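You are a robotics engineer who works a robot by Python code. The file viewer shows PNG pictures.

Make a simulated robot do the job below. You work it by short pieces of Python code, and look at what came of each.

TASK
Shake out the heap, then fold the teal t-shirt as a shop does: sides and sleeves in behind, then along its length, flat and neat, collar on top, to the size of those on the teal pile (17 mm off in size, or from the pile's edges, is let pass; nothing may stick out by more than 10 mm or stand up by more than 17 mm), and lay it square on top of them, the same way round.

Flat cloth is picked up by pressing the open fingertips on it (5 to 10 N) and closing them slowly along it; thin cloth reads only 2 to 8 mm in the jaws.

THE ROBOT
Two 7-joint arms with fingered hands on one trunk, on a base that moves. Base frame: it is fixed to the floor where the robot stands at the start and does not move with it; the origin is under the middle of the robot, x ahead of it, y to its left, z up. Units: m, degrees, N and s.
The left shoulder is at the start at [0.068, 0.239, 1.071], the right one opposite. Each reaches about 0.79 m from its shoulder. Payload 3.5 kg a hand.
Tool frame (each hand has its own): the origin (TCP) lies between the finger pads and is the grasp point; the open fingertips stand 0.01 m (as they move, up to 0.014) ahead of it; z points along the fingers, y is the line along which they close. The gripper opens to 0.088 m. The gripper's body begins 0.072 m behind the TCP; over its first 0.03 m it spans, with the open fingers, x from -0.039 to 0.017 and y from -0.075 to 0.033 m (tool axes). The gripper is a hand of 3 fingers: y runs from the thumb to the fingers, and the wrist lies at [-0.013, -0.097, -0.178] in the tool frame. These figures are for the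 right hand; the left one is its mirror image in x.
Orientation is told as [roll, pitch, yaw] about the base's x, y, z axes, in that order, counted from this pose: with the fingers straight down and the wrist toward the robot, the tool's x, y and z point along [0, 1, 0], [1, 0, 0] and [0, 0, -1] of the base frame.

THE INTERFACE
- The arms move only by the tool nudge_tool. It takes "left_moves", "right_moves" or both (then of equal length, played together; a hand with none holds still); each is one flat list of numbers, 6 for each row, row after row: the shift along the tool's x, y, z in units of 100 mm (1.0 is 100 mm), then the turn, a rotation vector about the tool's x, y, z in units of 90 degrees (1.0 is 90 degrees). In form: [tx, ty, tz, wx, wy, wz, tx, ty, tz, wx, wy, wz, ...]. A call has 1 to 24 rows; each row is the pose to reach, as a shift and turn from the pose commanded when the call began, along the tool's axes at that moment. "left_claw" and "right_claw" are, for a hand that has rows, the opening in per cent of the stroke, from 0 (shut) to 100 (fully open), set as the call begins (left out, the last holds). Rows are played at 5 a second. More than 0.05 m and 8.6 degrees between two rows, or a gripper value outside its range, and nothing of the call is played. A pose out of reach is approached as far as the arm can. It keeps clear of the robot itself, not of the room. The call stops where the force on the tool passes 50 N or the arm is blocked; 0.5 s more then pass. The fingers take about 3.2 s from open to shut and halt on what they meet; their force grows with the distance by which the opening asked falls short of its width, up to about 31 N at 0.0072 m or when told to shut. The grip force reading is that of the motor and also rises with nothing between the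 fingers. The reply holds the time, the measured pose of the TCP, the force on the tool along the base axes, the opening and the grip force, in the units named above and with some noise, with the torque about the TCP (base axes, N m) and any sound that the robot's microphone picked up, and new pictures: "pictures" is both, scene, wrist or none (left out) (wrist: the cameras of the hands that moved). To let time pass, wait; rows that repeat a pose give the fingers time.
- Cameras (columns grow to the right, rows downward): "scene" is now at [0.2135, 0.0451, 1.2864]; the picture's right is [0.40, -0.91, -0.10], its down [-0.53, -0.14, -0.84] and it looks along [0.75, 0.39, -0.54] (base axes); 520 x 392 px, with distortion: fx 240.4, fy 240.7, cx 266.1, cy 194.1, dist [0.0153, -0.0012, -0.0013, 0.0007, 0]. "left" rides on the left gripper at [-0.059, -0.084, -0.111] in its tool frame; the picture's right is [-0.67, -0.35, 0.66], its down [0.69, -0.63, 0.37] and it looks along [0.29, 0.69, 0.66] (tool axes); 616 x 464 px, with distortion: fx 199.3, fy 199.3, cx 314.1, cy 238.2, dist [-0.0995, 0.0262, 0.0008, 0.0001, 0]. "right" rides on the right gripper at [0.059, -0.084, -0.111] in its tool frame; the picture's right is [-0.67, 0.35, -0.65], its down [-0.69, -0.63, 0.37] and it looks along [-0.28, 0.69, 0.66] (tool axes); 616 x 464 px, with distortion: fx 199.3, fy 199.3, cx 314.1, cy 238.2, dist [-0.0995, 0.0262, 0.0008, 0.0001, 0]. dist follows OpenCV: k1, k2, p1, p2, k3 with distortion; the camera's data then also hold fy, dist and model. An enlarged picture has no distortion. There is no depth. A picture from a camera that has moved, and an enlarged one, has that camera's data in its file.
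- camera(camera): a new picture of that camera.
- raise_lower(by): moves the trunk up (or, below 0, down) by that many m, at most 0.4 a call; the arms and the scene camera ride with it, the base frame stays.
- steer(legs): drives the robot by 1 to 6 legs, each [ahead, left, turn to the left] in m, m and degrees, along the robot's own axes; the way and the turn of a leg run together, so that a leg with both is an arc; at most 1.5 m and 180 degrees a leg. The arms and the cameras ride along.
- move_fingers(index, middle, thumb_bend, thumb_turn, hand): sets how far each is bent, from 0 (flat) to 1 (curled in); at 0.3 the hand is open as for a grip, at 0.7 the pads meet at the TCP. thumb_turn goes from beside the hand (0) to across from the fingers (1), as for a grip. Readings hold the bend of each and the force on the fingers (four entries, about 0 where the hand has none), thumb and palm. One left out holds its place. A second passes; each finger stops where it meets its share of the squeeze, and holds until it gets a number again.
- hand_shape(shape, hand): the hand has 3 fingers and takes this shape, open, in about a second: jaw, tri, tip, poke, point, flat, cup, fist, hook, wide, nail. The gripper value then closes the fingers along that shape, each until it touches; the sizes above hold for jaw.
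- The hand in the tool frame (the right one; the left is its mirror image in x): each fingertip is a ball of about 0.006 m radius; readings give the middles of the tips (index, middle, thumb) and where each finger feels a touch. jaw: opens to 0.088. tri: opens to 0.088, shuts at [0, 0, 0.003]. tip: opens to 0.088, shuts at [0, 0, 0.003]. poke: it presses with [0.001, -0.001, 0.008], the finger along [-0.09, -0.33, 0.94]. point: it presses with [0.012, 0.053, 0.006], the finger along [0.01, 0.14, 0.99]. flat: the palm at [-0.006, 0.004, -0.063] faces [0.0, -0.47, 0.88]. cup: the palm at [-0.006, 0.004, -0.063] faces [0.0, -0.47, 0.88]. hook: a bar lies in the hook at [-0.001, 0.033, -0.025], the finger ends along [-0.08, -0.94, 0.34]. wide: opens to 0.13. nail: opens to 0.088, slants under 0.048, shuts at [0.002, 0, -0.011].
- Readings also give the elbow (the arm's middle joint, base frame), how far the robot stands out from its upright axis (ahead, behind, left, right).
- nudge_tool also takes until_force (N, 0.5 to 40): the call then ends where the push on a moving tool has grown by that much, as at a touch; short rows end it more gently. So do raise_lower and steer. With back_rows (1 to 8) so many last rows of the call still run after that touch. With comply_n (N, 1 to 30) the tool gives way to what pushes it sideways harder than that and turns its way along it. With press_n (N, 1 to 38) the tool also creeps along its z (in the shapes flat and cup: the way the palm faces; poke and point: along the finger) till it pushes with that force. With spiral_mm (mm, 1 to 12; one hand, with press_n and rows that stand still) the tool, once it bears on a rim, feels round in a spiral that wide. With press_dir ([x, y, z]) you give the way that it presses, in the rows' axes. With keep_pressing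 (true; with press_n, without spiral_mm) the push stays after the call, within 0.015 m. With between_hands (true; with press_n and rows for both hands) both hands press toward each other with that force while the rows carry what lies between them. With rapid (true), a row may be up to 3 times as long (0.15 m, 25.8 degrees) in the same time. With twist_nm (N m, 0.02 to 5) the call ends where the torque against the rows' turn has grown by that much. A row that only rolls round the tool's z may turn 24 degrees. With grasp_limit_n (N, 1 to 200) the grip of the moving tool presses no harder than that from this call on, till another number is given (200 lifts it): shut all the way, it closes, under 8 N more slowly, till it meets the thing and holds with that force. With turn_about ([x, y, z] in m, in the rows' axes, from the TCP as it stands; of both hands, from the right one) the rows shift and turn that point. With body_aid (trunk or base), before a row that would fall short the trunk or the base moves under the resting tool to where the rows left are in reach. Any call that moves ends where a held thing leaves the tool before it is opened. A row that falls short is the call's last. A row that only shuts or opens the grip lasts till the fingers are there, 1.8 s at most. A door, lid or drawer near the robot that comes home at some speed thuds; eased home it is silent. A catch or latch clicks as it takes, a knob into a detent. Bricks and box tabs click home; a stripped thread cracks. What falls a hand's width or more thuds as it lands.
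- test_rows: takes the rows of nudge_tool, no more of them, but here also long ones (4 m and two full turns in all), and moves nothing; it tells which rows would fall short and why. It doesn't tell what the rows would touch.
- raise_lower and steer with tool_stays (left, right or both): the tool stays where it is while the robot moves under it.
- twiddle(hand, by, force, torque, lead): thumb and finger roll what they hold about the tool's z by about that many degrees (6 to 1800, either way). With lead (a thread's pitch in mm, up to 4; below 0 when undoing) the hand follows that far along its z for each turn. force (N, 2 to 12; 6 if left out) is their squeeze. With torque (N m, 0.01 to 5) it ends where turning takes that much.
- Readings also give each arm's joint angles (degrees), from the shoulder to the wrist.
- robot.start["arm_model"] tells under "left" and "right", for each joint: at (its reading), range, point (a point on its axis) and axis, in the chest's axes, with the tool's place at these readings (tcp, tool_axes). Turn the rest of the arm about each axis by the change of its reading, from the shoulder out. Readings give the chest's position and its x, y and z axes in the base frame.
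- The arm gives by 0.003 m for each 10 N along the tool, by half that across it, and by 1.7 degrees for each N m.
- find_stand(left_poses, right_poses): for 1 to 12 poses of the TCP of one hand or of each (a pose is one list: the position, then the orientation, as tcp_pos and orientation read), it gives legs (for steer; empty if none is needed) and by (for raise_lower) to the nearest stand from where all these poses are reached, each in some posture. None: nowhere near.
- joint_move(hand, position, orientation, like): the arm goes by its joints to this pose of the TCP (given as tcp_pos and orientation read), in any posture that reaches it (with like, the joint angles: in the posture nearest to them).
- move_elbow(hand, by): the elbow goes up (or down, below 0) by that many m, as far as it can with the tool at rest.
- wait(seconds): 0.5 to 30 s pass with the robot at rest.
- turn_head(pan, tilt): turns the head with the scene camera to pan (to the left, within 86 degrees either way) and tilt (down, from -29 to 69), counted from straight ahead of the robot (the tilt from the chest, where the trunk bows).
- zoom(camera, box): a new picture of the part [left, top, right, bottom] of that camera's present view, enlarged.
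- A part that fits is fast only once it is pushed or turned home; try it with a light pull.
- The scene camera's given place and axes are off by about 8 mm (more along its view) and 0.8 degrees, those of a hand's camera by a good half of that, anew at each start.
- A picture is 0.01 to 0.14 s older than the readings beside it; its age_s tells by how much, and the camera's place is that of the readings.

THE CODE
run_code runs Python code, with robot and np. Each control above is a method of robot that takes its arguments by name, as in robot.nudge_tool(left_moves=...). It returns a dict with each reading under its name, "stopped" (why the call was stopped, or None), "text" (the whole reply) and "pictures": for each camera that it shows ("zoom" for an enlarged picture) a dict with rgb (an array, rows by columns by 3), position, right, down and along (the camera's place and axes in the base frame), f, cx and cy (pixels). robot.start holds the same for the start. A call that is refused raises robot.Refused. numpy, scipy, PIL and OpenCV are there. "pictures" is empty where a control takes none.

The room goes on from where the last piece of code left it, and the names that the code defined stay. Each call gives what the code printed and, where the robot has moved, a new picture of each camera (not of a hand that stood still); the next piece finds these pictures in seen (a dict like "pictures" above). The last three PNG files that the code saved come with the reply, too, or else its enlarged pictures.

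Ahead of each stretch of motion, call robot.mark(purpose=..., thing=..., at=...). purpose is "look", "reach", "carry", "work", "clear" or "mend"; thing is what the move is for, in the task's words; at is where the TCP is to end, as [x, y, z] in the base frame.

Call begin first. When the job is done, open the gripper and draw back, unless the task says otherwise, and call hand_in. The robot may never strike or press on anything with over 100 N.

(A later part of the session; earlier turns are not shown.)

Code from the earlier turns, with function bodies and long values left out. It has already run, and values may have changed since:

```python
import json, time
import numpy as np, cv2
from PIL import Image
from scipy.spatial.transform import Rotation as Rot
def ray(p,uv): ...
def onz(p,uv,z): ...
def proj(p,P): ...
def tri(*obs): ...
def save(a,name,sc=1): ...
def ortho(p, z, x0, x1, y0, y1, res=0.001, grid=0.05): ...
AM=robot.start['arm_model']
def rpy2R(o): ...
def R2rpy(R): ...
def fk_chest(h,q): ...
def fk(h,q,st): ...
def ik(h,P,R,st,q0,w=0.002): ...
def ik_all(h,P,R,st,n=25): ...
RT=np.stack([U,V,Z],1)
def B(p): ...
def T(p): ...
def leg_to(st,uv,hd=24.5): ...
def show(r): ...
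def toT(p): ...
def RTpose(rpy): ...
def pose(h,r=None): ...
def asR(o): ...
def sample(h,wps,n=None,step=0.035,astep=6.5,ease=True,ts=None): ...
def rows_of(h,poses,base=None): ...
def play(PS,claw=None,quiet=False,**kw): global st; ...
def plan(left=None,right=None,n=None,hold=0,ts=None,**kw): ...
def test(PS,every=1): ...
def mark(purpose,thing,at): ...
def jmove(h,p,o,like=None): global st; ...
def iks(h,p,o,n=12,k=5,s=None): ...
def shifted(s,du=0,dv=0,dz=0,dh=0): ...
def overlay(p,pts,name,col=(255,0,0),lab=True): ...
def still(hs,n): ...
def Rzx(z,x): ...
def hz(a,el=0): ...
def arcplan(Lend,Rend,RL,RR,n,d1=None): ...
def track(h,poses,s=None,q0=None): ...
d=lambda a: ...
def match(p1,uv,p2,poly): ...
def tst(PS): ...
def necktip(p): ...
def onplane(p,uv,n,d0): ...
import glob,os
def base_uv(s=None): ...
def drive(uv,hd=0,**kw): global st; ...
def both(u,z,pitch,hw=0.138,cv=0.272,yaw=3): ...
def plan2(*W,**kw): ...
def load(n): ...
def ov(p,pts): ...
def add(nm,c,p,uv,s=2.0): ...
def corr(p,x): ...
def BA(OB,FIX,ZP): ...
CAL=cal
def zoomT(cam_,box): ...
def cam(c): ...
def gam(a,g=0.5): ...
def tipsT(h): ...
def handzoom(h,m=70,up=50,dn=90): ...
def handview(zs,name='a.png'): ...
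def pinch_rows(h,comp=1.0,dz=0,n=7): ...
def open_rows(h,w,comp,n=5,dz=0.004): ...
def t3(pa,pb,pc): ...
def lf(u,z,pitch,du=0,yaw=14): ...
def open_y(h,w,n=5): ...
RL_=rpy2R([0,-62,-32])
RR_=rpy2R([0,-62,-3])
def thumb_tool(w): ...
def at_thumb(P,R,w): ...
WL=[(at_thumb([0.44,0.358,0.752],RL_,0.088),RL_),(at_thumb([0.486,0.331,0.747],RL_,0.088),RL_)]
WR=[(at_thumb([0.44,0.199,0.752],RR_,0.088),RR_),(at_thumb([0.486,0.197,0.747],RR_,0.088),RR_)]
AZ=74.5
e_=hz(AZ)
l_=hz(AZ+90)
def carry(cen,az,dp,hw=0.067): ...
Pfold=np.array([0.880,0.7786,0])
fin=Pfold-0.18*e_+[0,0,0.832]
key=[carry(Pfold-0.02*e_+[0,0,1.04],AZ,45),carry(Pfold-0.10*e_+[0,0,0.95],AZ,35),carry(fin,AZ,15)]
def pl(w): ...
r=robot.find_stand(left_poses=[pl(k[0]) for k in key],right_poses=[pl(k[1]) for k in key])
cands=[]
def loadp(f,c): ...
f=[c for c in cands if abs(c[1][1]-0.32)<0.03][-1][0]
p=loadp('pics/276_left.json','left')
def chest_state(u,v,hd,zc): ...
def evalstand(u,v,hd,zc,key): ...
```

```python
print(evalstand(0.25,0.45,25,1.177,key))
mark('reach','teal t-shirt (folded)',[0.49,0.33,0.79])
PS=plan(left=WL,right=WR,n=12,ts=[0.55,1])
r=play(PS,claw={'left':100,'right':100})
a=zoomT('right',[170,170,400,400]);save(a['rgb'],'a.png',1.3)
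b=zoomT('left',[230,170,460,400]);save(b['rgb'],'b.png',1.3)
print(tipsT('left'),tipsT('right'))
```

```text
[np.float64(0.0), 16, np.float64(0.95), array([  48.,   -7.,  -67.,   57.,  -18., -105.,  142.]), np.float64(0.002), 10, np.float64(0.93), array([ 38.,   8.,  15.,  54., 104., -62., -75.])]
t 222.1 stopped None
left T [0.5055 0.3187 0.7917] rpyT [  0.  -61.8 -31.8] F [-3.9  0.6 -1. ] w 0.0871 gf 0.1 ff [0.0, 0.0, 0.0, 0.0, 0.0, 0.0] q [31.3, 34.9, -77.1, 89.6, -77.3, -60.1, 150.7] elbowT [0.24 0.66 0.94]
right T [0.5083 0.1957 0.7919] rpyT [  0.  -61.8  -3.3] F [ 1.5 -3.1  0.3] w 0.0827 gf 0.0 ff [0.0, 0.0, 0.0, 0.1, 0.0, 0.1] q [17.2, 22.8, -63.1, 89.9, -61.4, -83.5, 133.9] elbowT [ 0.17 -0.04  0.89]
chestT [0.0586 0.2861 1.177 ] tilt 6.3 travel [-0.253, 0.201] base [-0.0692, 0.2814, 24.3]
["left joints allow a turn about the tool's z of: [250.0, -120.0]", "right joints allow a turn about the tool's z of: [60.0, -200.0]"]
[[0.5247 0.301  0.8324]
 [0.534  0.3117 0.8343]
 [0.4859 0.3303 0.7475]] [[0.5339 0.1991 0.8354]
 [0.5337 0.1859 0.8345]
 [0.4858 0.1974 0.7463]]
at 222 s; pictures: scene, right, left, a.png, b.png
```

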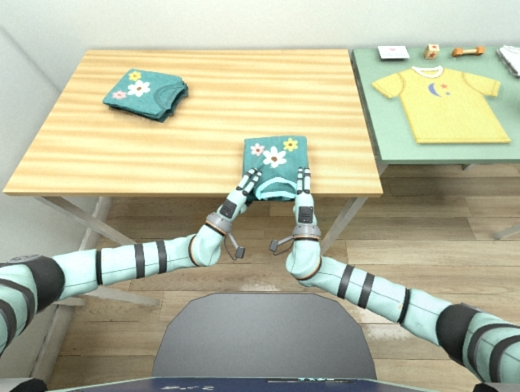

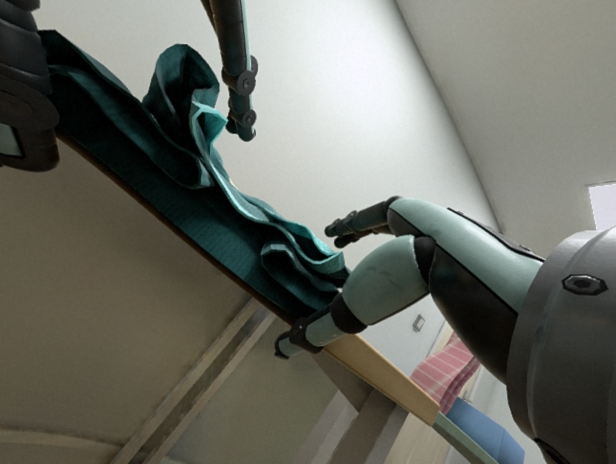

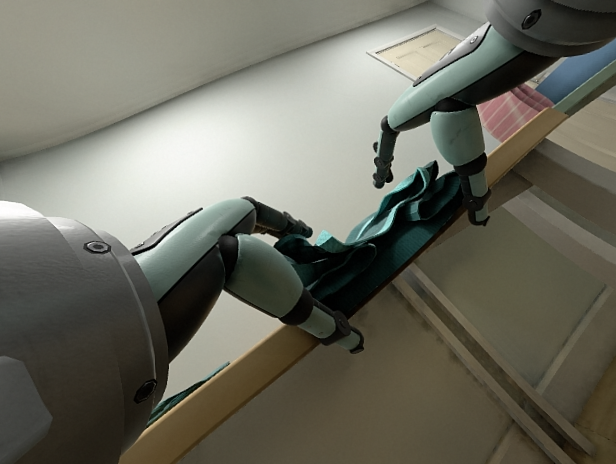

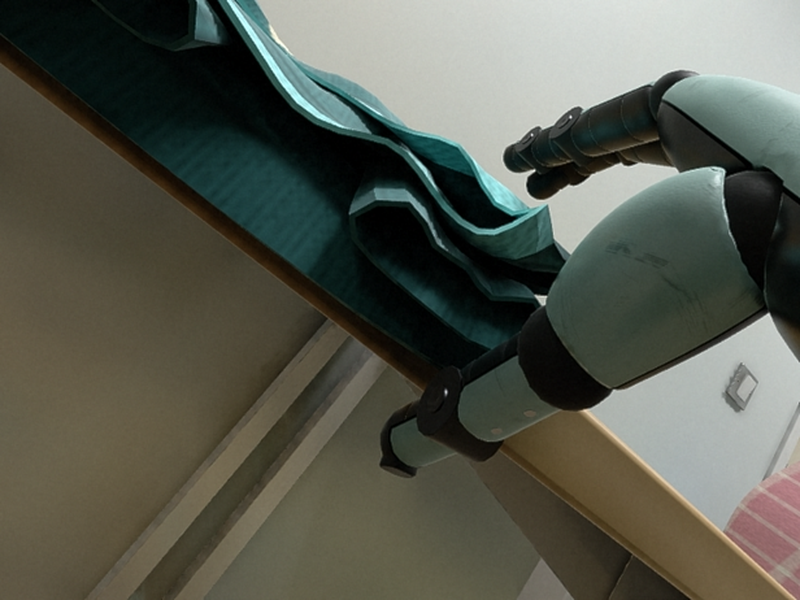

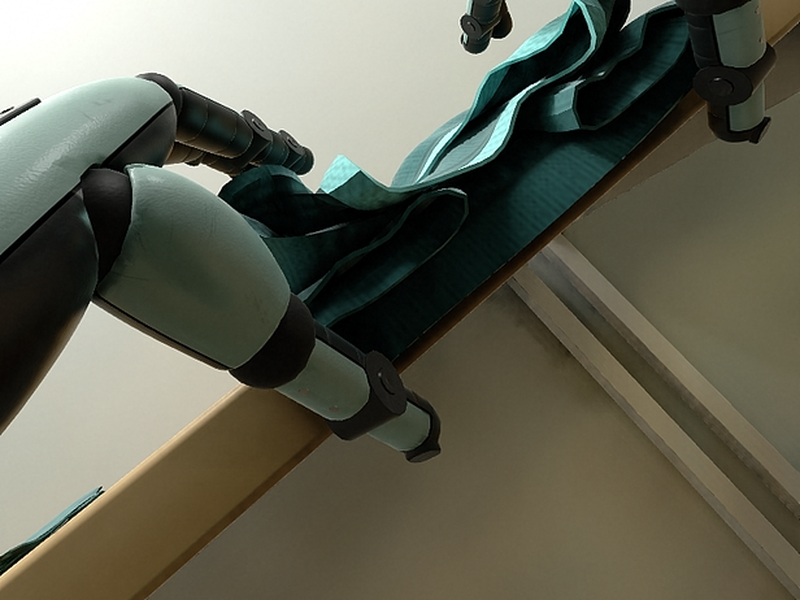

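```python
PS={'left':[],'right':[]}
for i in range(1,19):
    w=max(0.088-0.0275*0.2*i,0)
    zt=np.interp(i,[0,10,16,18],[0.747,0.776,0.783,0.783]);ut=np.interp(i,[0,2,10,16],[0.486,0.485,0.485,0.487])
    PS['left'].append((at_thumb([ut,0.331,zt],RL_,w),RL_));PS['right'].append((at_thumb([ut,0.197,zt],RR_,w),RR_))
r=play(PS,claw={'left':0,'right':0})
a=zoomT('right',[170,150,400,380]);save(a['rgb'],'a.png',1.3)
b=zoomT('left',[250,150,480,380]);save(b['rgb'],'b.png',1.3)
c=zoomT('scene',[230,125,320,210]);save(c['rgb'],'c.png',1.75)
print(tipsT('left'),tipsT('right'))
```

```text
t 226.4 stopped None
left T [0.4866 0.331  0.7909] rpyT [  0.2 -61.9 -32. ] F [-1.9 -0.   1.1] w 0.0241 gf 0.1 ff [0.0, 0.1, 0.0, 0.0, 0.0, 0.1] q [28.9, 37.3, -77.4, 92.6, -78.5, -61.2, 150.8] elbowT [0.23 0.67 0.94]
right T [0.4875 0.1971 0.7921] rpyT [  0.2 -62.7  -3. ] F [ 3.3 -2.5  9.5] w 0.0 gf 31.0 ff [0.0, 0.0, 0.1, 0.0, 0.0, 0.0] q [14.9, 23.2, -64.1, 91.5, -63.6, -84.8, 134.7] elbowT [ 0.16 -0.04  0.89]
chestT [0.0573 0.2862 1.1771] tilt 6.3 travel [-0.253, 0.201] base [-0.0692, 0.2814, 24.3]
["left joints allow a turn about the tool's z of: [100.0, -130.0]", "right joints allow a turn about the tool's z of: [60.0, -210.0]"]
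[[0.5055 0.3132 0.8308]
 [0.4993 0.3347 0.7941]
 [0.4835 0.3328 0.7778]] [[0.4927 0.2034 0.7935]
 [0.4923 0.1882 0.7935]
 [0.4848 0.1974 0.7814]]
at 227 s; pictures: scene, right, left, a.png, b.png, c.png
```

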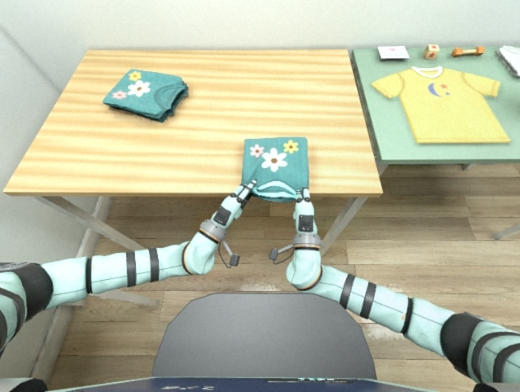

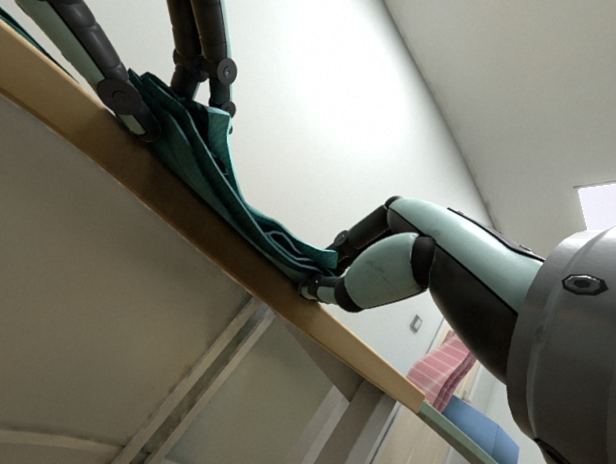

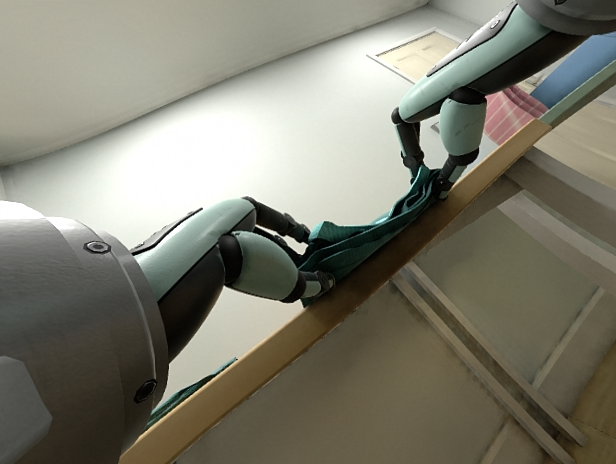

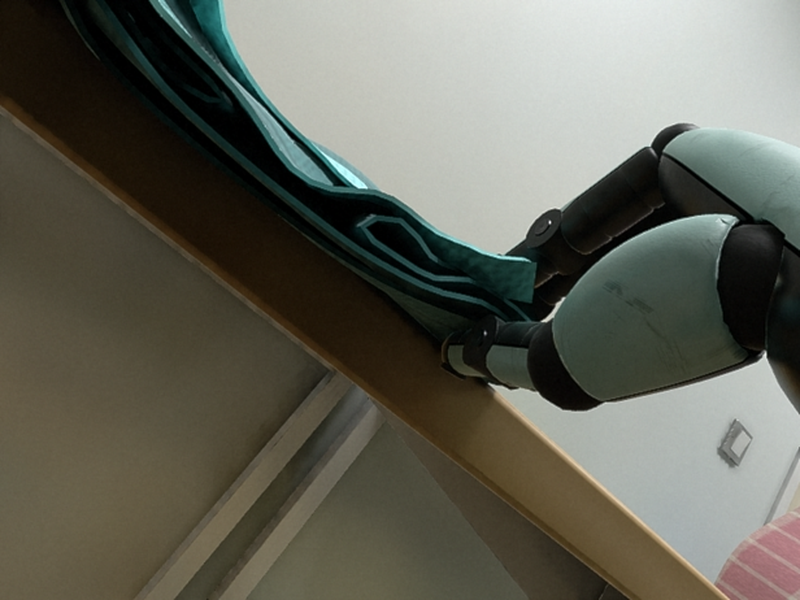

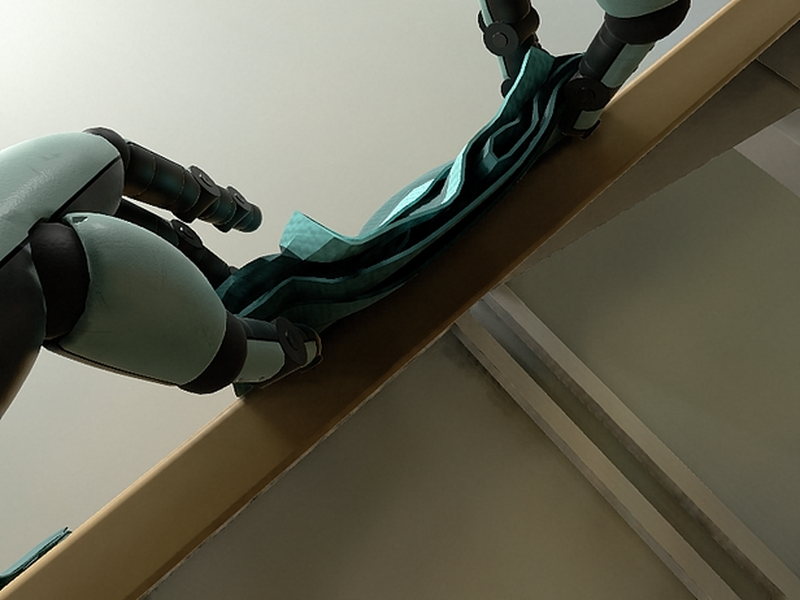

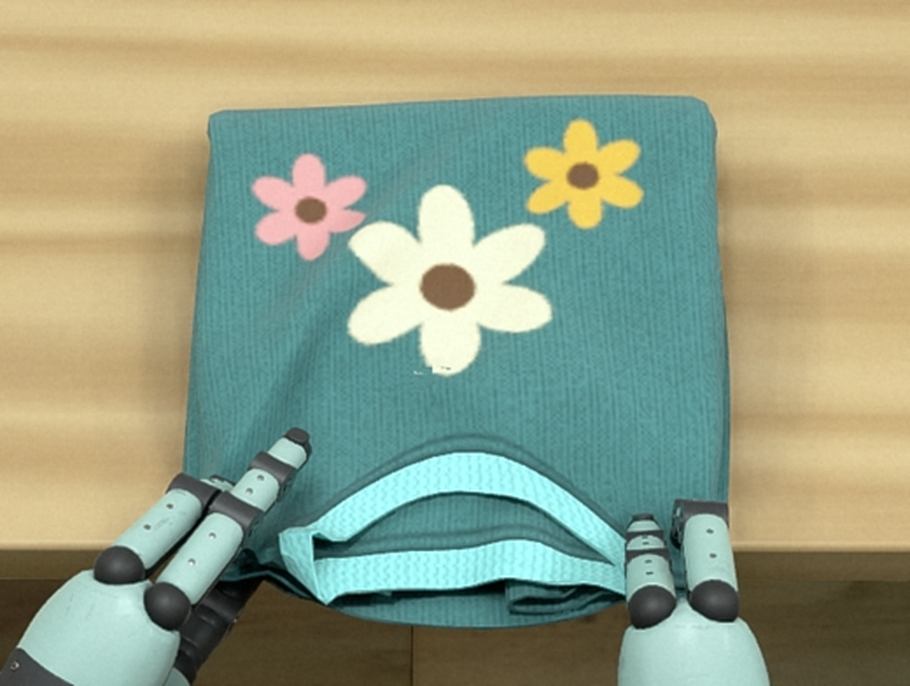

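```python
print(r['left_bend'],r['right_bend'])
st=robot.wait(seconds=1.5);show(st);print(st['left_bend'],tipsT('left'))
b=zoomT('left',[250,180,410,340]);save(b['rgb'],'b.png',1.3)
a=zoomT('right',[90,20,290,200]);save(a['rgb'],'a.png',1.3)
```

```text
[0.32, 0.67, 0.66, 1.0] [0.67, 0.7, 0.68, 1.0]
t 229.4 stopped None
left T [0.4871 0.3311 0.792 ] rpyT [  0.4 -62.  -32.3] F [-0.9  0.1  3. ] w 0.0166 gf 31.4 ff [0.0, 0.0, 0.1, 0.0, 0.1, 0.1] q [29.0, 37.4, -77.4, 92.7, -78.5, -61.3, 150.7] elbowT [0.23 0.67 0.94]
right T [0.4876 0.1972 0.7922] rpyT [  0.2 -62.7  -3. ] F [ 3.1 -2.3  9. ] w 0.0 gf 30.3 ff [0.0, 0.0, 0.0, 0.0, 0.0, 0.1] q [14.9, 23.2, -64.1, 91.5, -63.7, -84.9, 134.7] elbowT [ 0.16 -0.04  0.89]
chestT [0.0573 0.2863 1.1771] tilt 6.3 travel [-0.253, 0.201] base [-0.0692, 0.2814, 24.3]
[0.49, 0.7, 0.82, 1.0] [[0.4997 0.3183 0.8119]
 [0.496  0.3359 0.7933]
 [0.4848 0.3246 0.8067]]
at 229 s; pictures: scene, b.png, a.png
```

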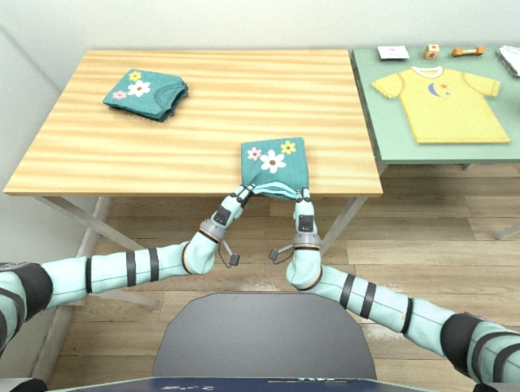

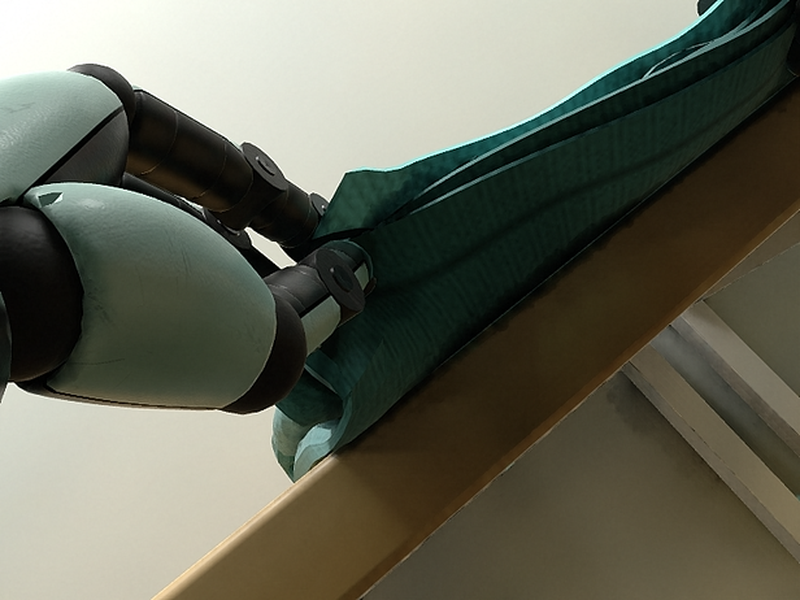

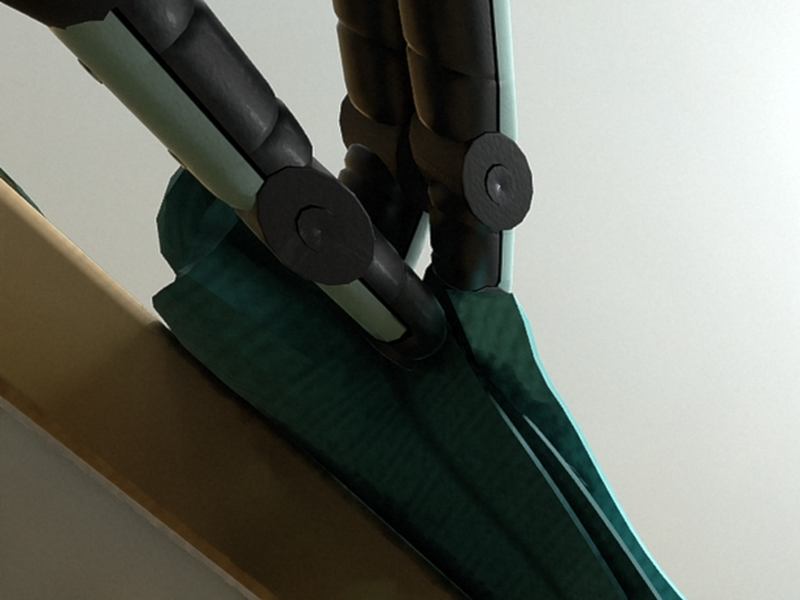

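```python
c=zoomT('scene',[225,125,320,210]);save(c['rgb'],'c.png',1.75);save(ortho(c,0.80,0.44,0.70,0.14,0.39,res=0.0003,grid=0.02),'a.png')
```

```text
at 229 s; pictures: c.png, a.png
```

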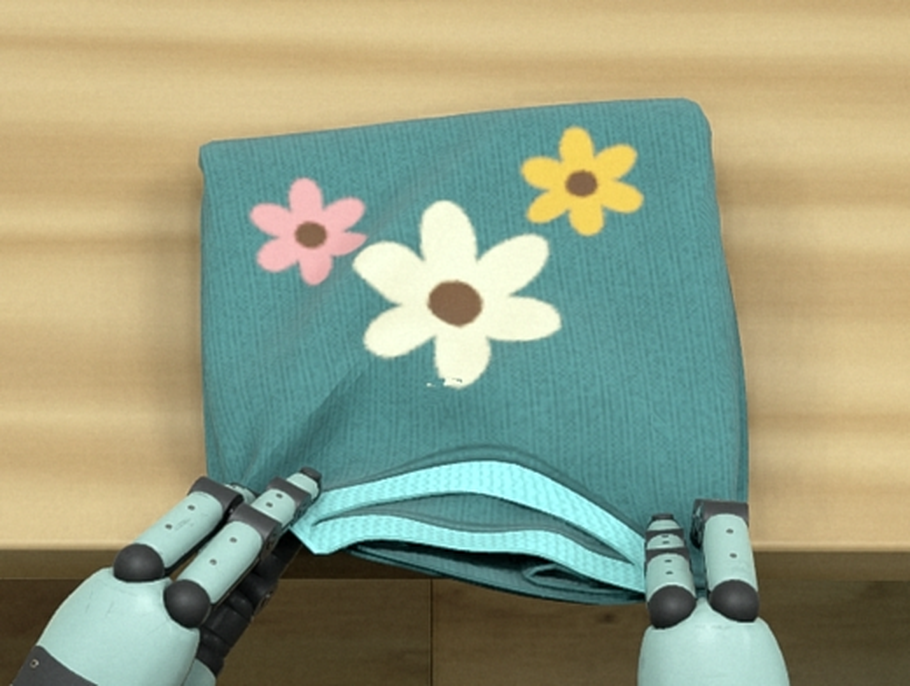

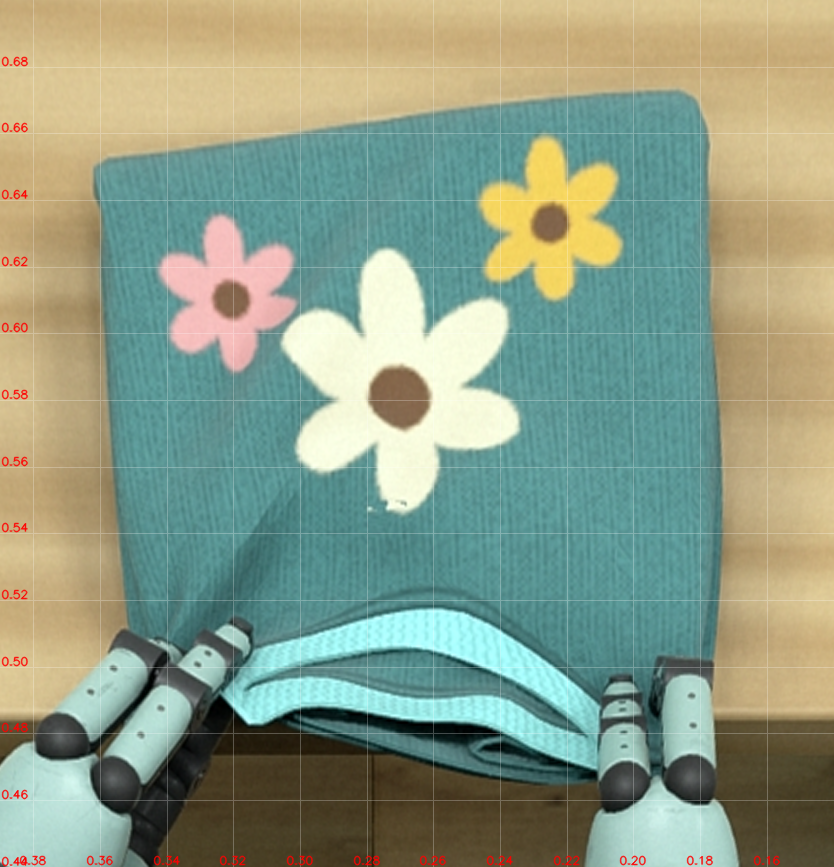

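```python
mark('mend','teal t-shirt (folded)',[0.487,0.331,0.792])
p,R=pose('left')
r=play({'left':[(p+[0,0,0.003],R)]*9},claw={'left':18});print(r['left_bend'],tipsT('left'))
b=zoomT('left',[250,180,410,340]);save(b['rgb'],'b.png',1.3)
a=zoomT('right',[90,20,290,200]);save(a['rgb'],'a.png',1.3)
c=zoomT('scene',[225,125,320,210]);save(c['rgb'],'c.png',1.75)
```

```text
t 232.2 stopped None
left T [0.4875 0.3307 0.7922] rpyT [  0.1 -61.9 -31.9] F [-2.8  0.1 -1.4] w 0.0127 gf 1.1 ff [0.0, 0.1, 0.0, 0.0, 0.0, 0.0] q [29.0, 37.3, -77.3, 92.8, -78.3, -61.0, 150.5] elbowT [0.23 0.67 0.94]
right T [0.4877 0.1971 0.7921] rpyT [  0.2 -62.7  -3. ] F [ 3.1 -2.4  8.9] w 0.0 gf 30.9 ff [0.0, 0.0, 0.0, 0.0, 0.1, 0.1] q [14.9, 23.2, -64.1, 91.5, -63.7, -84.9, 134.7] elbowT [ 0.16 -0.04  0.89]
chestT [0.0575 0.2863 1.1771] tilt 6.3 travel [-0.253, 0.201] base [-0.0692, 0.2814, 24.3]
["left joints allow a turn about the tool's z of: [100.0, -120.0]"]
[0.66, 0.64, 0.65, 1.0] [[0.4919 0.3233 0.8009]
 [0.4999 0.3343 0.8012]
 [0.4841 0.3323 0.7805]]
at 232 s; pictures: scene, left, b.png, a.png, c.png
```

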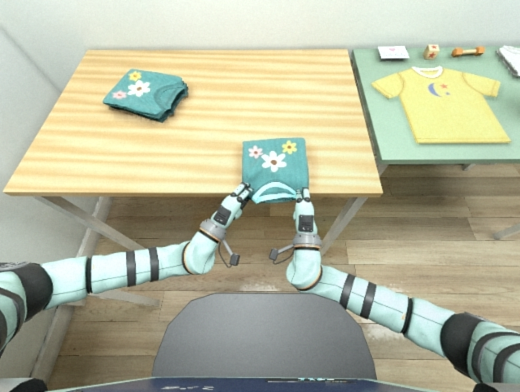

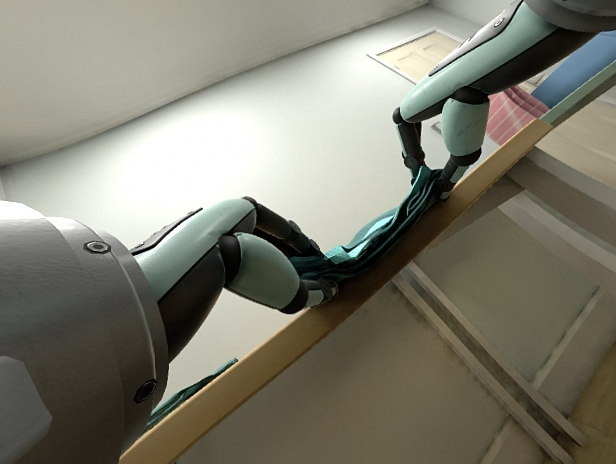

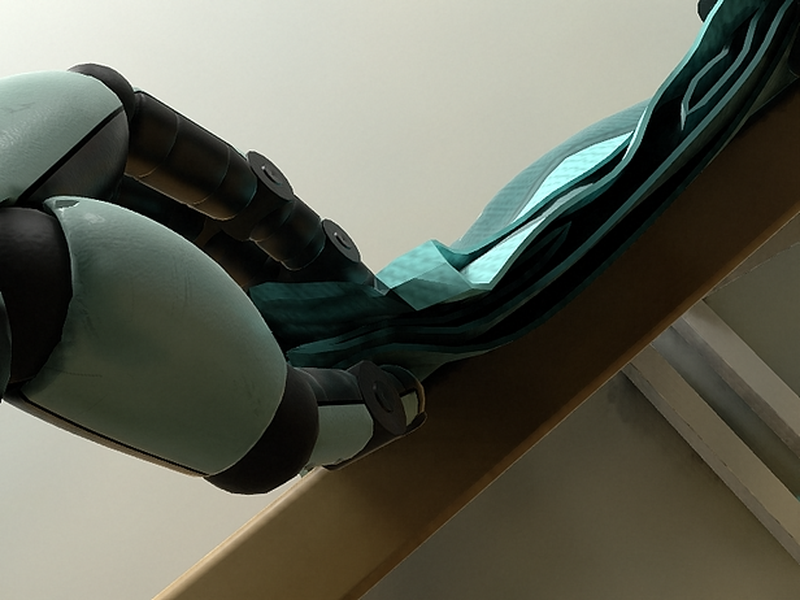

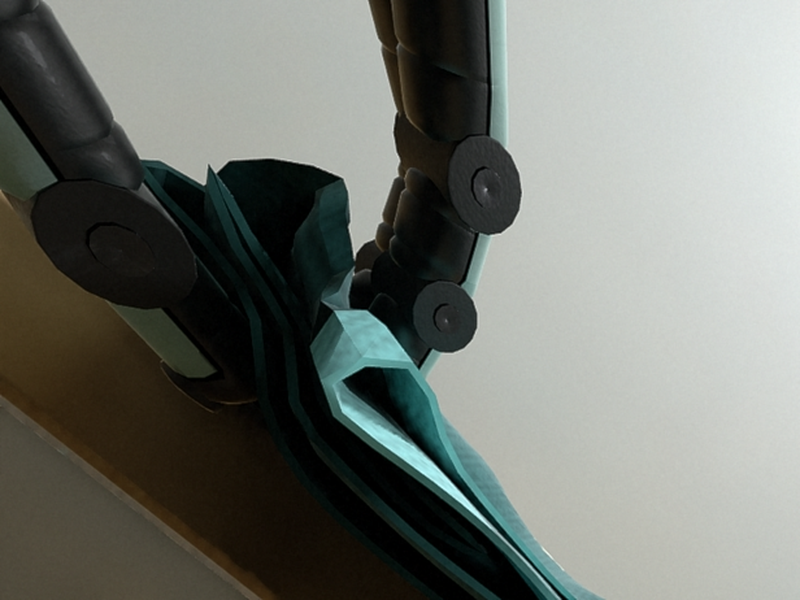

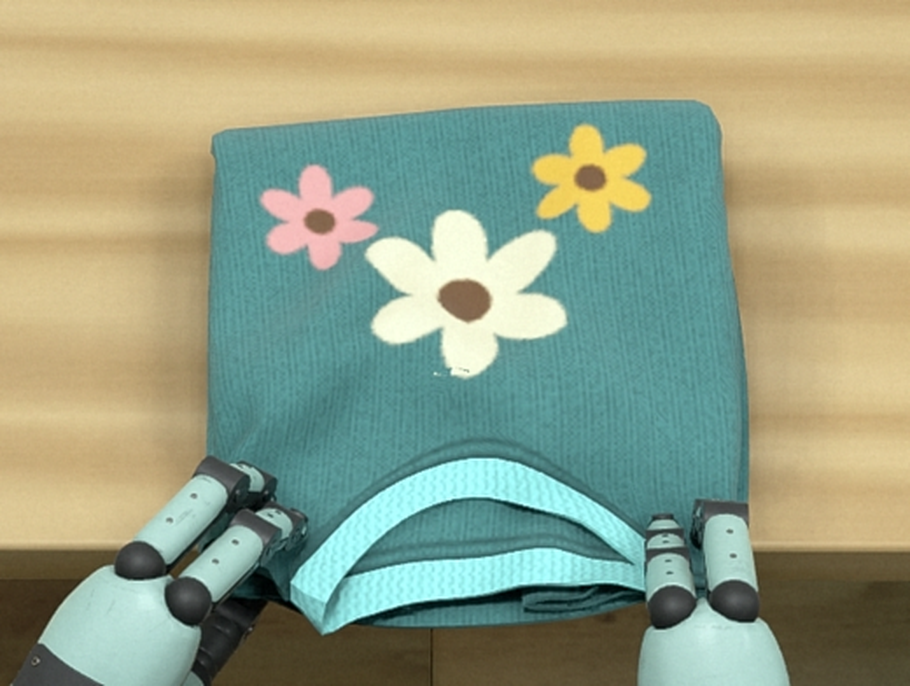

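```python
p,R=pose('left')
r=play({'left':[(p,R)]*6},claw={'left':0});print(r['left_bend'],tipsT('left'))
b=zoomT('left',[250,180,410,340]);save(b['rgb'],'b.png',1.3)
c=zoomT('scene',[225,125,320,210]);save(ortho(c,0.805,0.44,0.70,0.14,0.39,res=0.0003,grid=0.02),'a.png')
```

```text
t 233.8 stopped None
left T [0.4874 0.3309 0.7928] rpyT [  0.  -61.9 -31.9] F [-2.2 -0.3  0.6] w 0.0074 gf 30.7 ff [0.0, 0.0, 0.0, 0.1, 0.0, 0.1] q [29.0, 37.4, -77.2, 92.9, -78.3, -61.1, 150.6] elbowT [0.23 0.68 0.94]
right T [0.4877 0.1971 0.7921] rpyT [  0.2 -62.7  -3. ] F [ 3.2 -2.2  8.8] w 0.0 gf 30.7 ff [0.1, 0.0, 0.1, 0.0, 0.1, 0.0] q [14.9, 23.2, -64.1, 91.5, -63.7, -84.9, 134.7] elbowT [ 0.16 -0.04  0.89]
chestT [0.0575 0.2862 1.1771] tilt 6.3 travel [-0.253, 0.201] base [-0.0692, 0.2814, 24.3]
["left joints allow a turn about the tool's z of: [100.0, -120.0]"]
[0.68, 0.68, 0.67, 1.0] [[0.4902 0.3226 0.7993]
 [0.497  0.334  0.7997]
 [0.4855 0.3314 0.7876]]
at 234 s; pictures: scene, left, b.png, a.png
```

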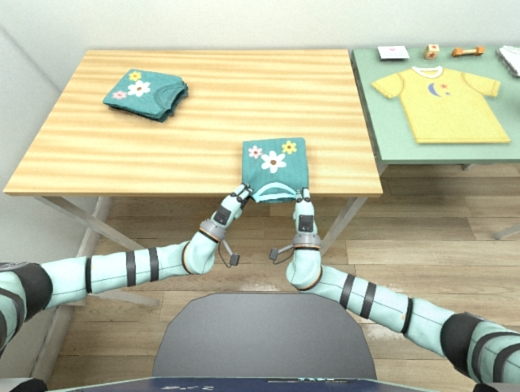

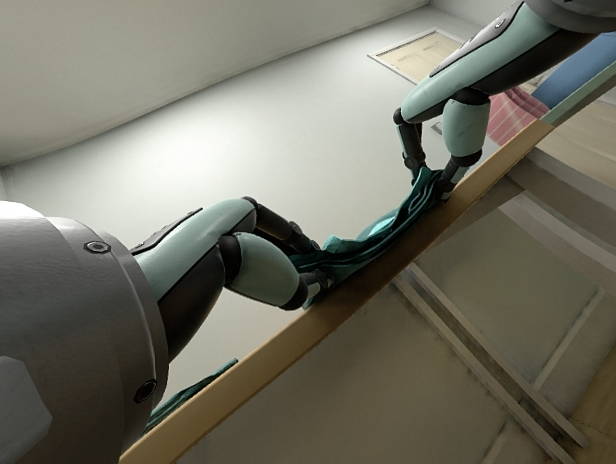

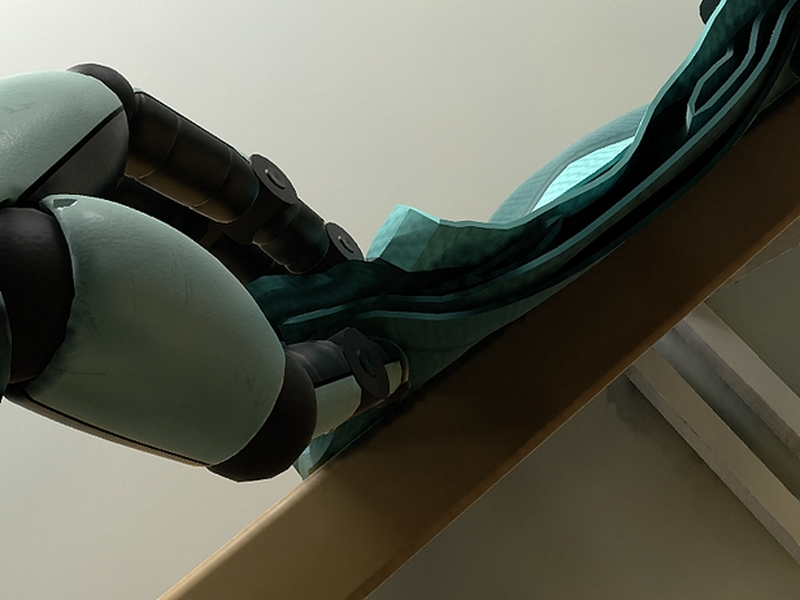

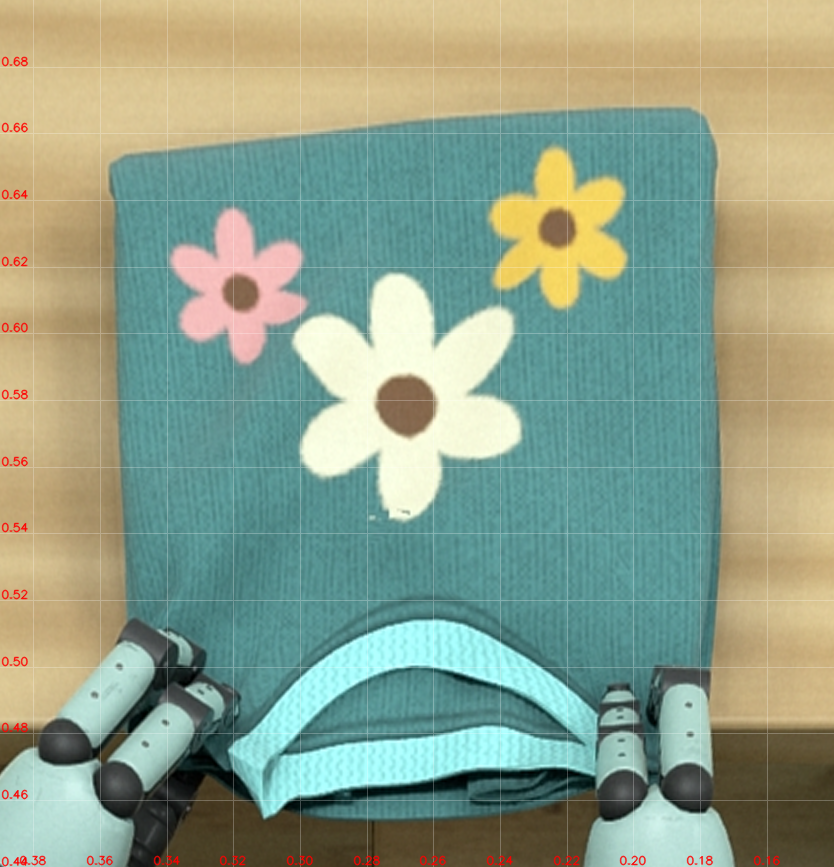

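```python
pz=zoomT('scene',[95,60,195,130]);save(ortho(pz,0.816,0.71,1.0,0.52,0.84,res=0.0004,grid=0.02),'b.png')
mark('carry','teal t-shirt (folded, onto the pile)',[0.768,0.623,0.832])
def car(u,v,z,az,dp): return carry([u,v,z],az,dp,hw=0.0672)
W=[car(0.492,0.264,0.835,0,10),car(0.53,0.264,0.91,0,28),car(0.585,0.264,0.975,0,42),car(0.60,0.264,1.05,0,48)]
PS=plan2(*W,step=0.022,astep=5);t_=tst(PS);print(t_,len(PS['left']))
if t_.startswith('every'): r=play(PS)
c=zoomT('scene',[200,40,350,190]);save(c['rgb'],'c.png',1.5)
```

```text
every row is in reach 17
t 237.8 stopped None
left T [0.6002 0.332  1.0497] rpyT [-24.6 -17.2 -15.3] F [-2.2 -0.2 -2.7] w 0.0068 gf 30.9 ff [0.0, 0.0, 0.0, 0.0, 0.0, 0.1] q [89.3, 61.6, -81.2, 112.3, 54.1, -40.8, 99.0] elbowT [0.36 0.7  1.22]
right T [0.6017 0.1965 1.0471] rpyT [ -2.2 -13.7  -1.3] F [ 0.6 -0.5  1.1] w 0.0 gf 30.8 ff [0.1, 0.1, 0.0, 0.0, 0.0, 0.0] q [52.6, 13.3, -20.3, 111.7, 51.0, -134.8, 84.3] elbowT [0.35 0.03 0.99]
chestT [0.0599 0.2865 1.1774] tilt 6.4 travel [-0.253, 0.201] base [-0.0692, 0.2814, 24.3]
["left joints allow a turn about the tool's z of: [360.0, -120.0]", "right joints allow a turn about the tool's z of: [50.0, -170.0]"]
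at 238 s; pictures: scene, right, left, b.png, c.png
```

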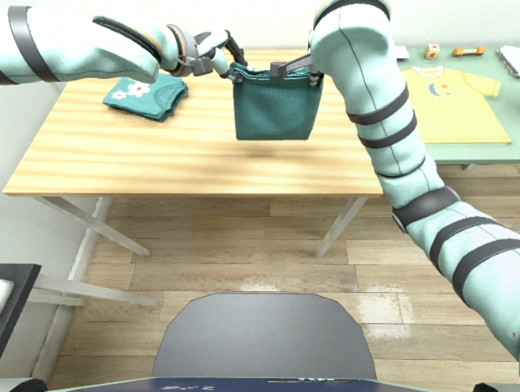

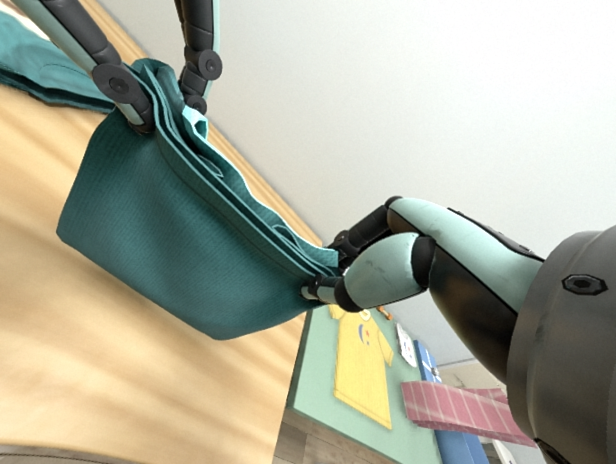

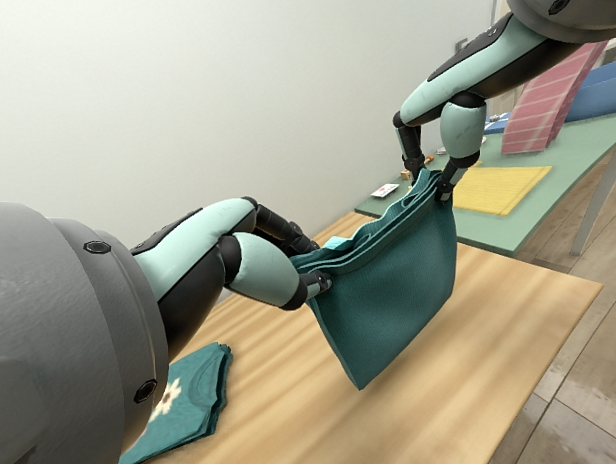

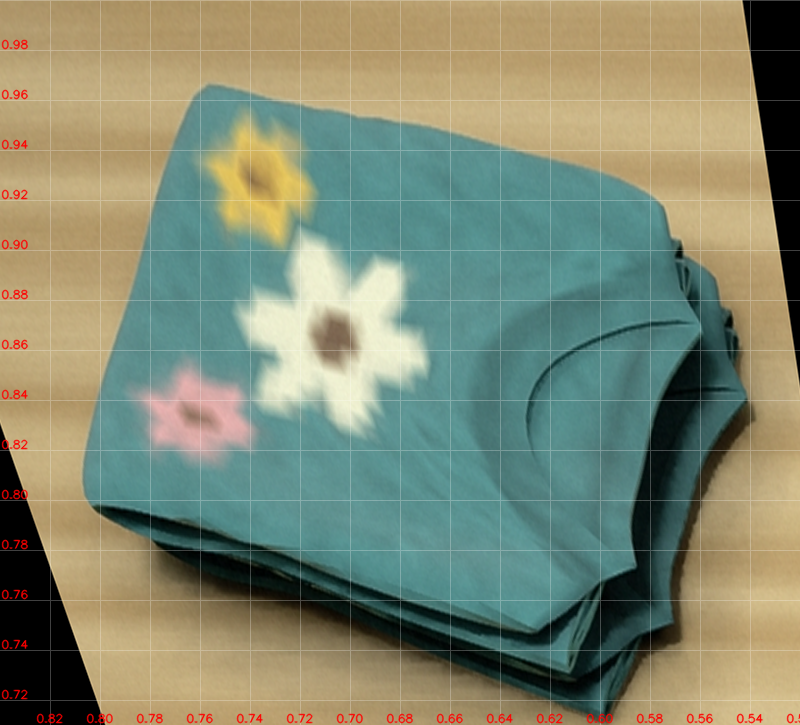

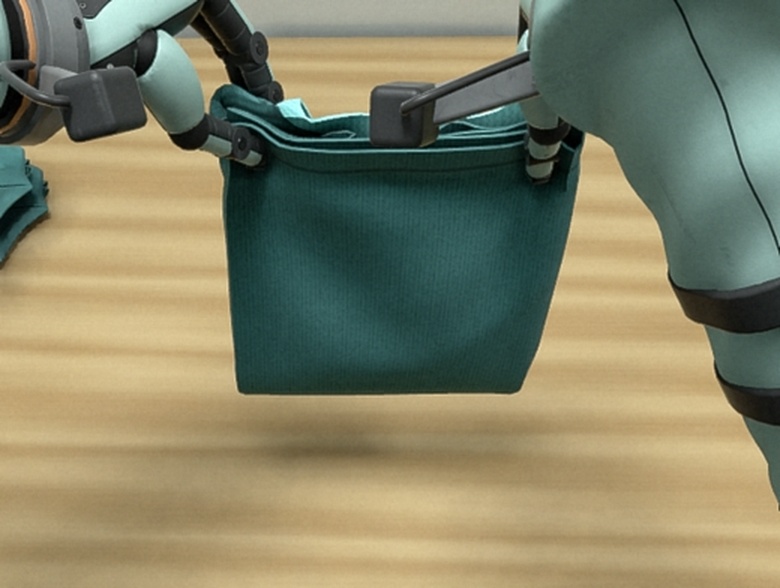

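```python
cS=cam('scene');print('wall',onz(cS,[(88,232),(70,290)],0.0))
drive((0.252,0.45),25)
```

```text
wall [[0.6605 1.3389 0.    ]
 [0.3437 1.3168 0.    ]]
t 240.8 stopped None
left T [0.7317 0.7359 1.0484] rpyT [-24.7 -17.1  10.5] F [-1.1 -2.  -2.2] w 0.0068 gf 31.1 ff [0.0, 0.0, 0.1, 0.0, 0.1, 0.1] q [89.3, 61.6, -81.2, 112.2, 54.2, -40.7, 98.9] elbowT [0.35 0.96 1.22]
right T [0.792  0.6147 1.0461] rpyT [ -2.3 -13.6  24.5] F [0.3 0.3 1.3] w 0.0 gf 30.6 ff [0.1, 0.0, 0.0, 0.1, 0.0, 0.1] q [52.6, 13.3, -20.3, 111.6, 50.9, -134.7, 84.3] elbowT [0.64 0.35 0.99]
chestT [0.265  0.46   1.1774] tilt 6.5 travel [-0.254, 0.201] base [0.0475, 0.5209, 50.5]
(array([0.2592, 0.4543]), 26.0)
at 241 s; pictures: scene, right, left
```

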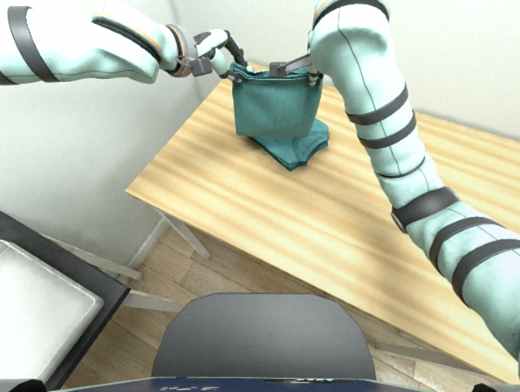

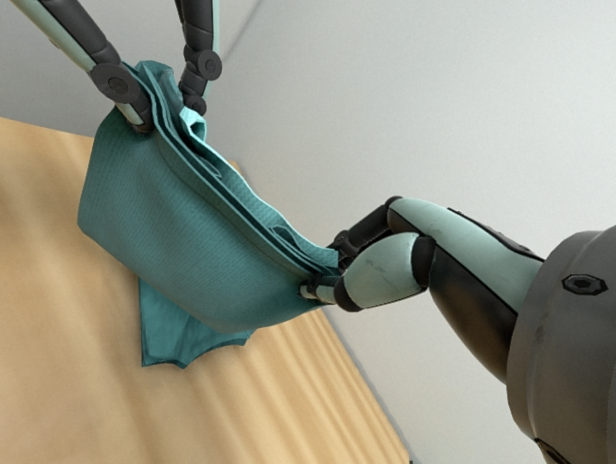

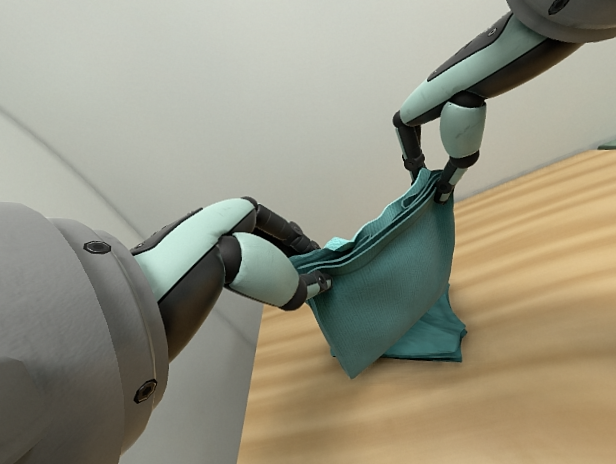

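```python
def cs(s,z,dp,t=0,az=AZ): return carry(Pfold+s*e_+t*l_+[0,0,z],az,dp,hw=0.0672)
W1=[car(0.83,0.73,1.045,52,48),cs(0.005,1.03,46)]
W2=[cs(-0.01,0.985,43),cs(-0.075,0.955,35),cs(-0.135,0.895,24),cs(-0.16,0.848,15)]
print(tst(plan2(*W1)));PS=plan2(*(W1+W2+[cs(-0.176,0.832,12)]));print(tst(PS));print(track('left',PS['left']),track('right',PS['right']))
```

```text
right hand would fall short: row 10 (row 10: the arm is stretched; short by 0.011 m and 2.0 degrees; the last pose is in reach with the trunk moved by -0.05 m; with body_
right hand would fall short: row 9, 10 (row 9: the arm is stretched; short by 0.008 m and 2.0 degrees; another posture of the arm reaches the last pose; with body_aid the
(array([  69.,   -6., -102.,   56.,   32., -125.,  172.]), np.float64(0.0), 0, array([0.47, 0.7 , 1.02]), array([0.65, 0.54, 0.86])) (array([  59.,   17.,   32.,    2.,  121.,  -86., -101.]), np.float64(0.0163), 0, array([0.67, 0.33, 1.03]), array([0.89, 0.45, 0.85]))
at 243 s; pictures: scene
```

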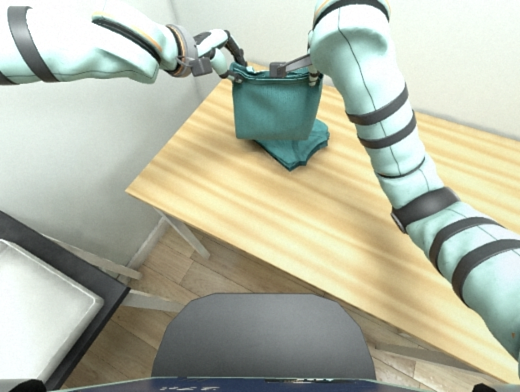

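```python
for dp,s0 in[(34,0.0),(28,-0.003),(22,-0.005)]:
    W1=[car(0.825,0.72,1.045,50,42),cs(s0,1.02,dp)]
    W2=[cs(s0-0.012,0.985,dp),cs(-0.075,0.953,dp-3),cs(-0.135,0.895,20),cs(-0.16,0.848,15)]
    print(dp,tst(plan2(*W1)),'||',tst(plan2(*(W1+W2+[cs(-0.176,0.832,12)]))))
```

```text
34 every row is in reach || every row is in reach
28 every row is in reach || every row is in reach
22 every row is in reach || every row is in reach
at 243 s; pictures: scene
```

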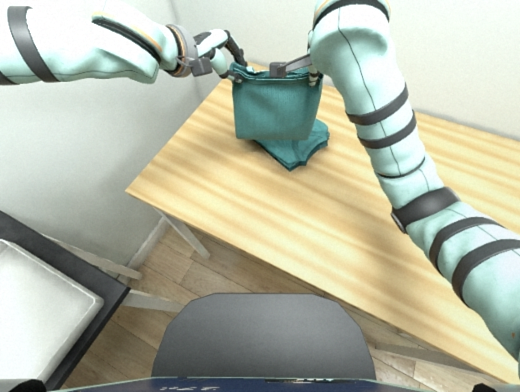

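```python
W1=[car(0.825,0.72,1.045,50,42),cs(0.0,1.02,34)]
r=play(plan2(*W1,step=0.02,astep=4,hold=3))
c=zoomT('scene',[180,40,370,190]);save(c['rgb'],'c.png',1.5)
```

```text
t 248.0 stopped None
left T [0.8141 0.7946 1.0212] rpyT [-20.1 -30.7  57.5] F [-2.2  0.5 -0.8] w 0.0059 gf 31.2 ff [0.1, 0.0, 0.0, 0.1, 0.0, 0.0] q [85.2, 34.6, -78.6, 91.2, 46.1, -103.6, 148.0] elbowT [0.45 0.88 1.16]
right T [0.9441 0.7587 1.022 ] rpyT [ -1.8 -28.2  72.9] F [1.  1.6 1.1] w 0.0 gf 30.9 ff [0.0, 0.0, 0.0, 0.0, 0.0, 0.0] q [77.9, 14.7, -17.8, 33.5, 84.9, -50.8, -30.6] elbowT [0.68 0.41 1.11]
chestT [0.2651 0.4582 1.1776] tilt 6.4 travel [-0.254, 0.201] base [0.0474, 0.5207, 50.5]
["left joints allow a turn about the tool's z of: [270.0, -70.0]", "right joints allow a turn about the tool's z of: [90.0, 0.0]"]
at 248 s; pictures: scene, right, left, c.png
```

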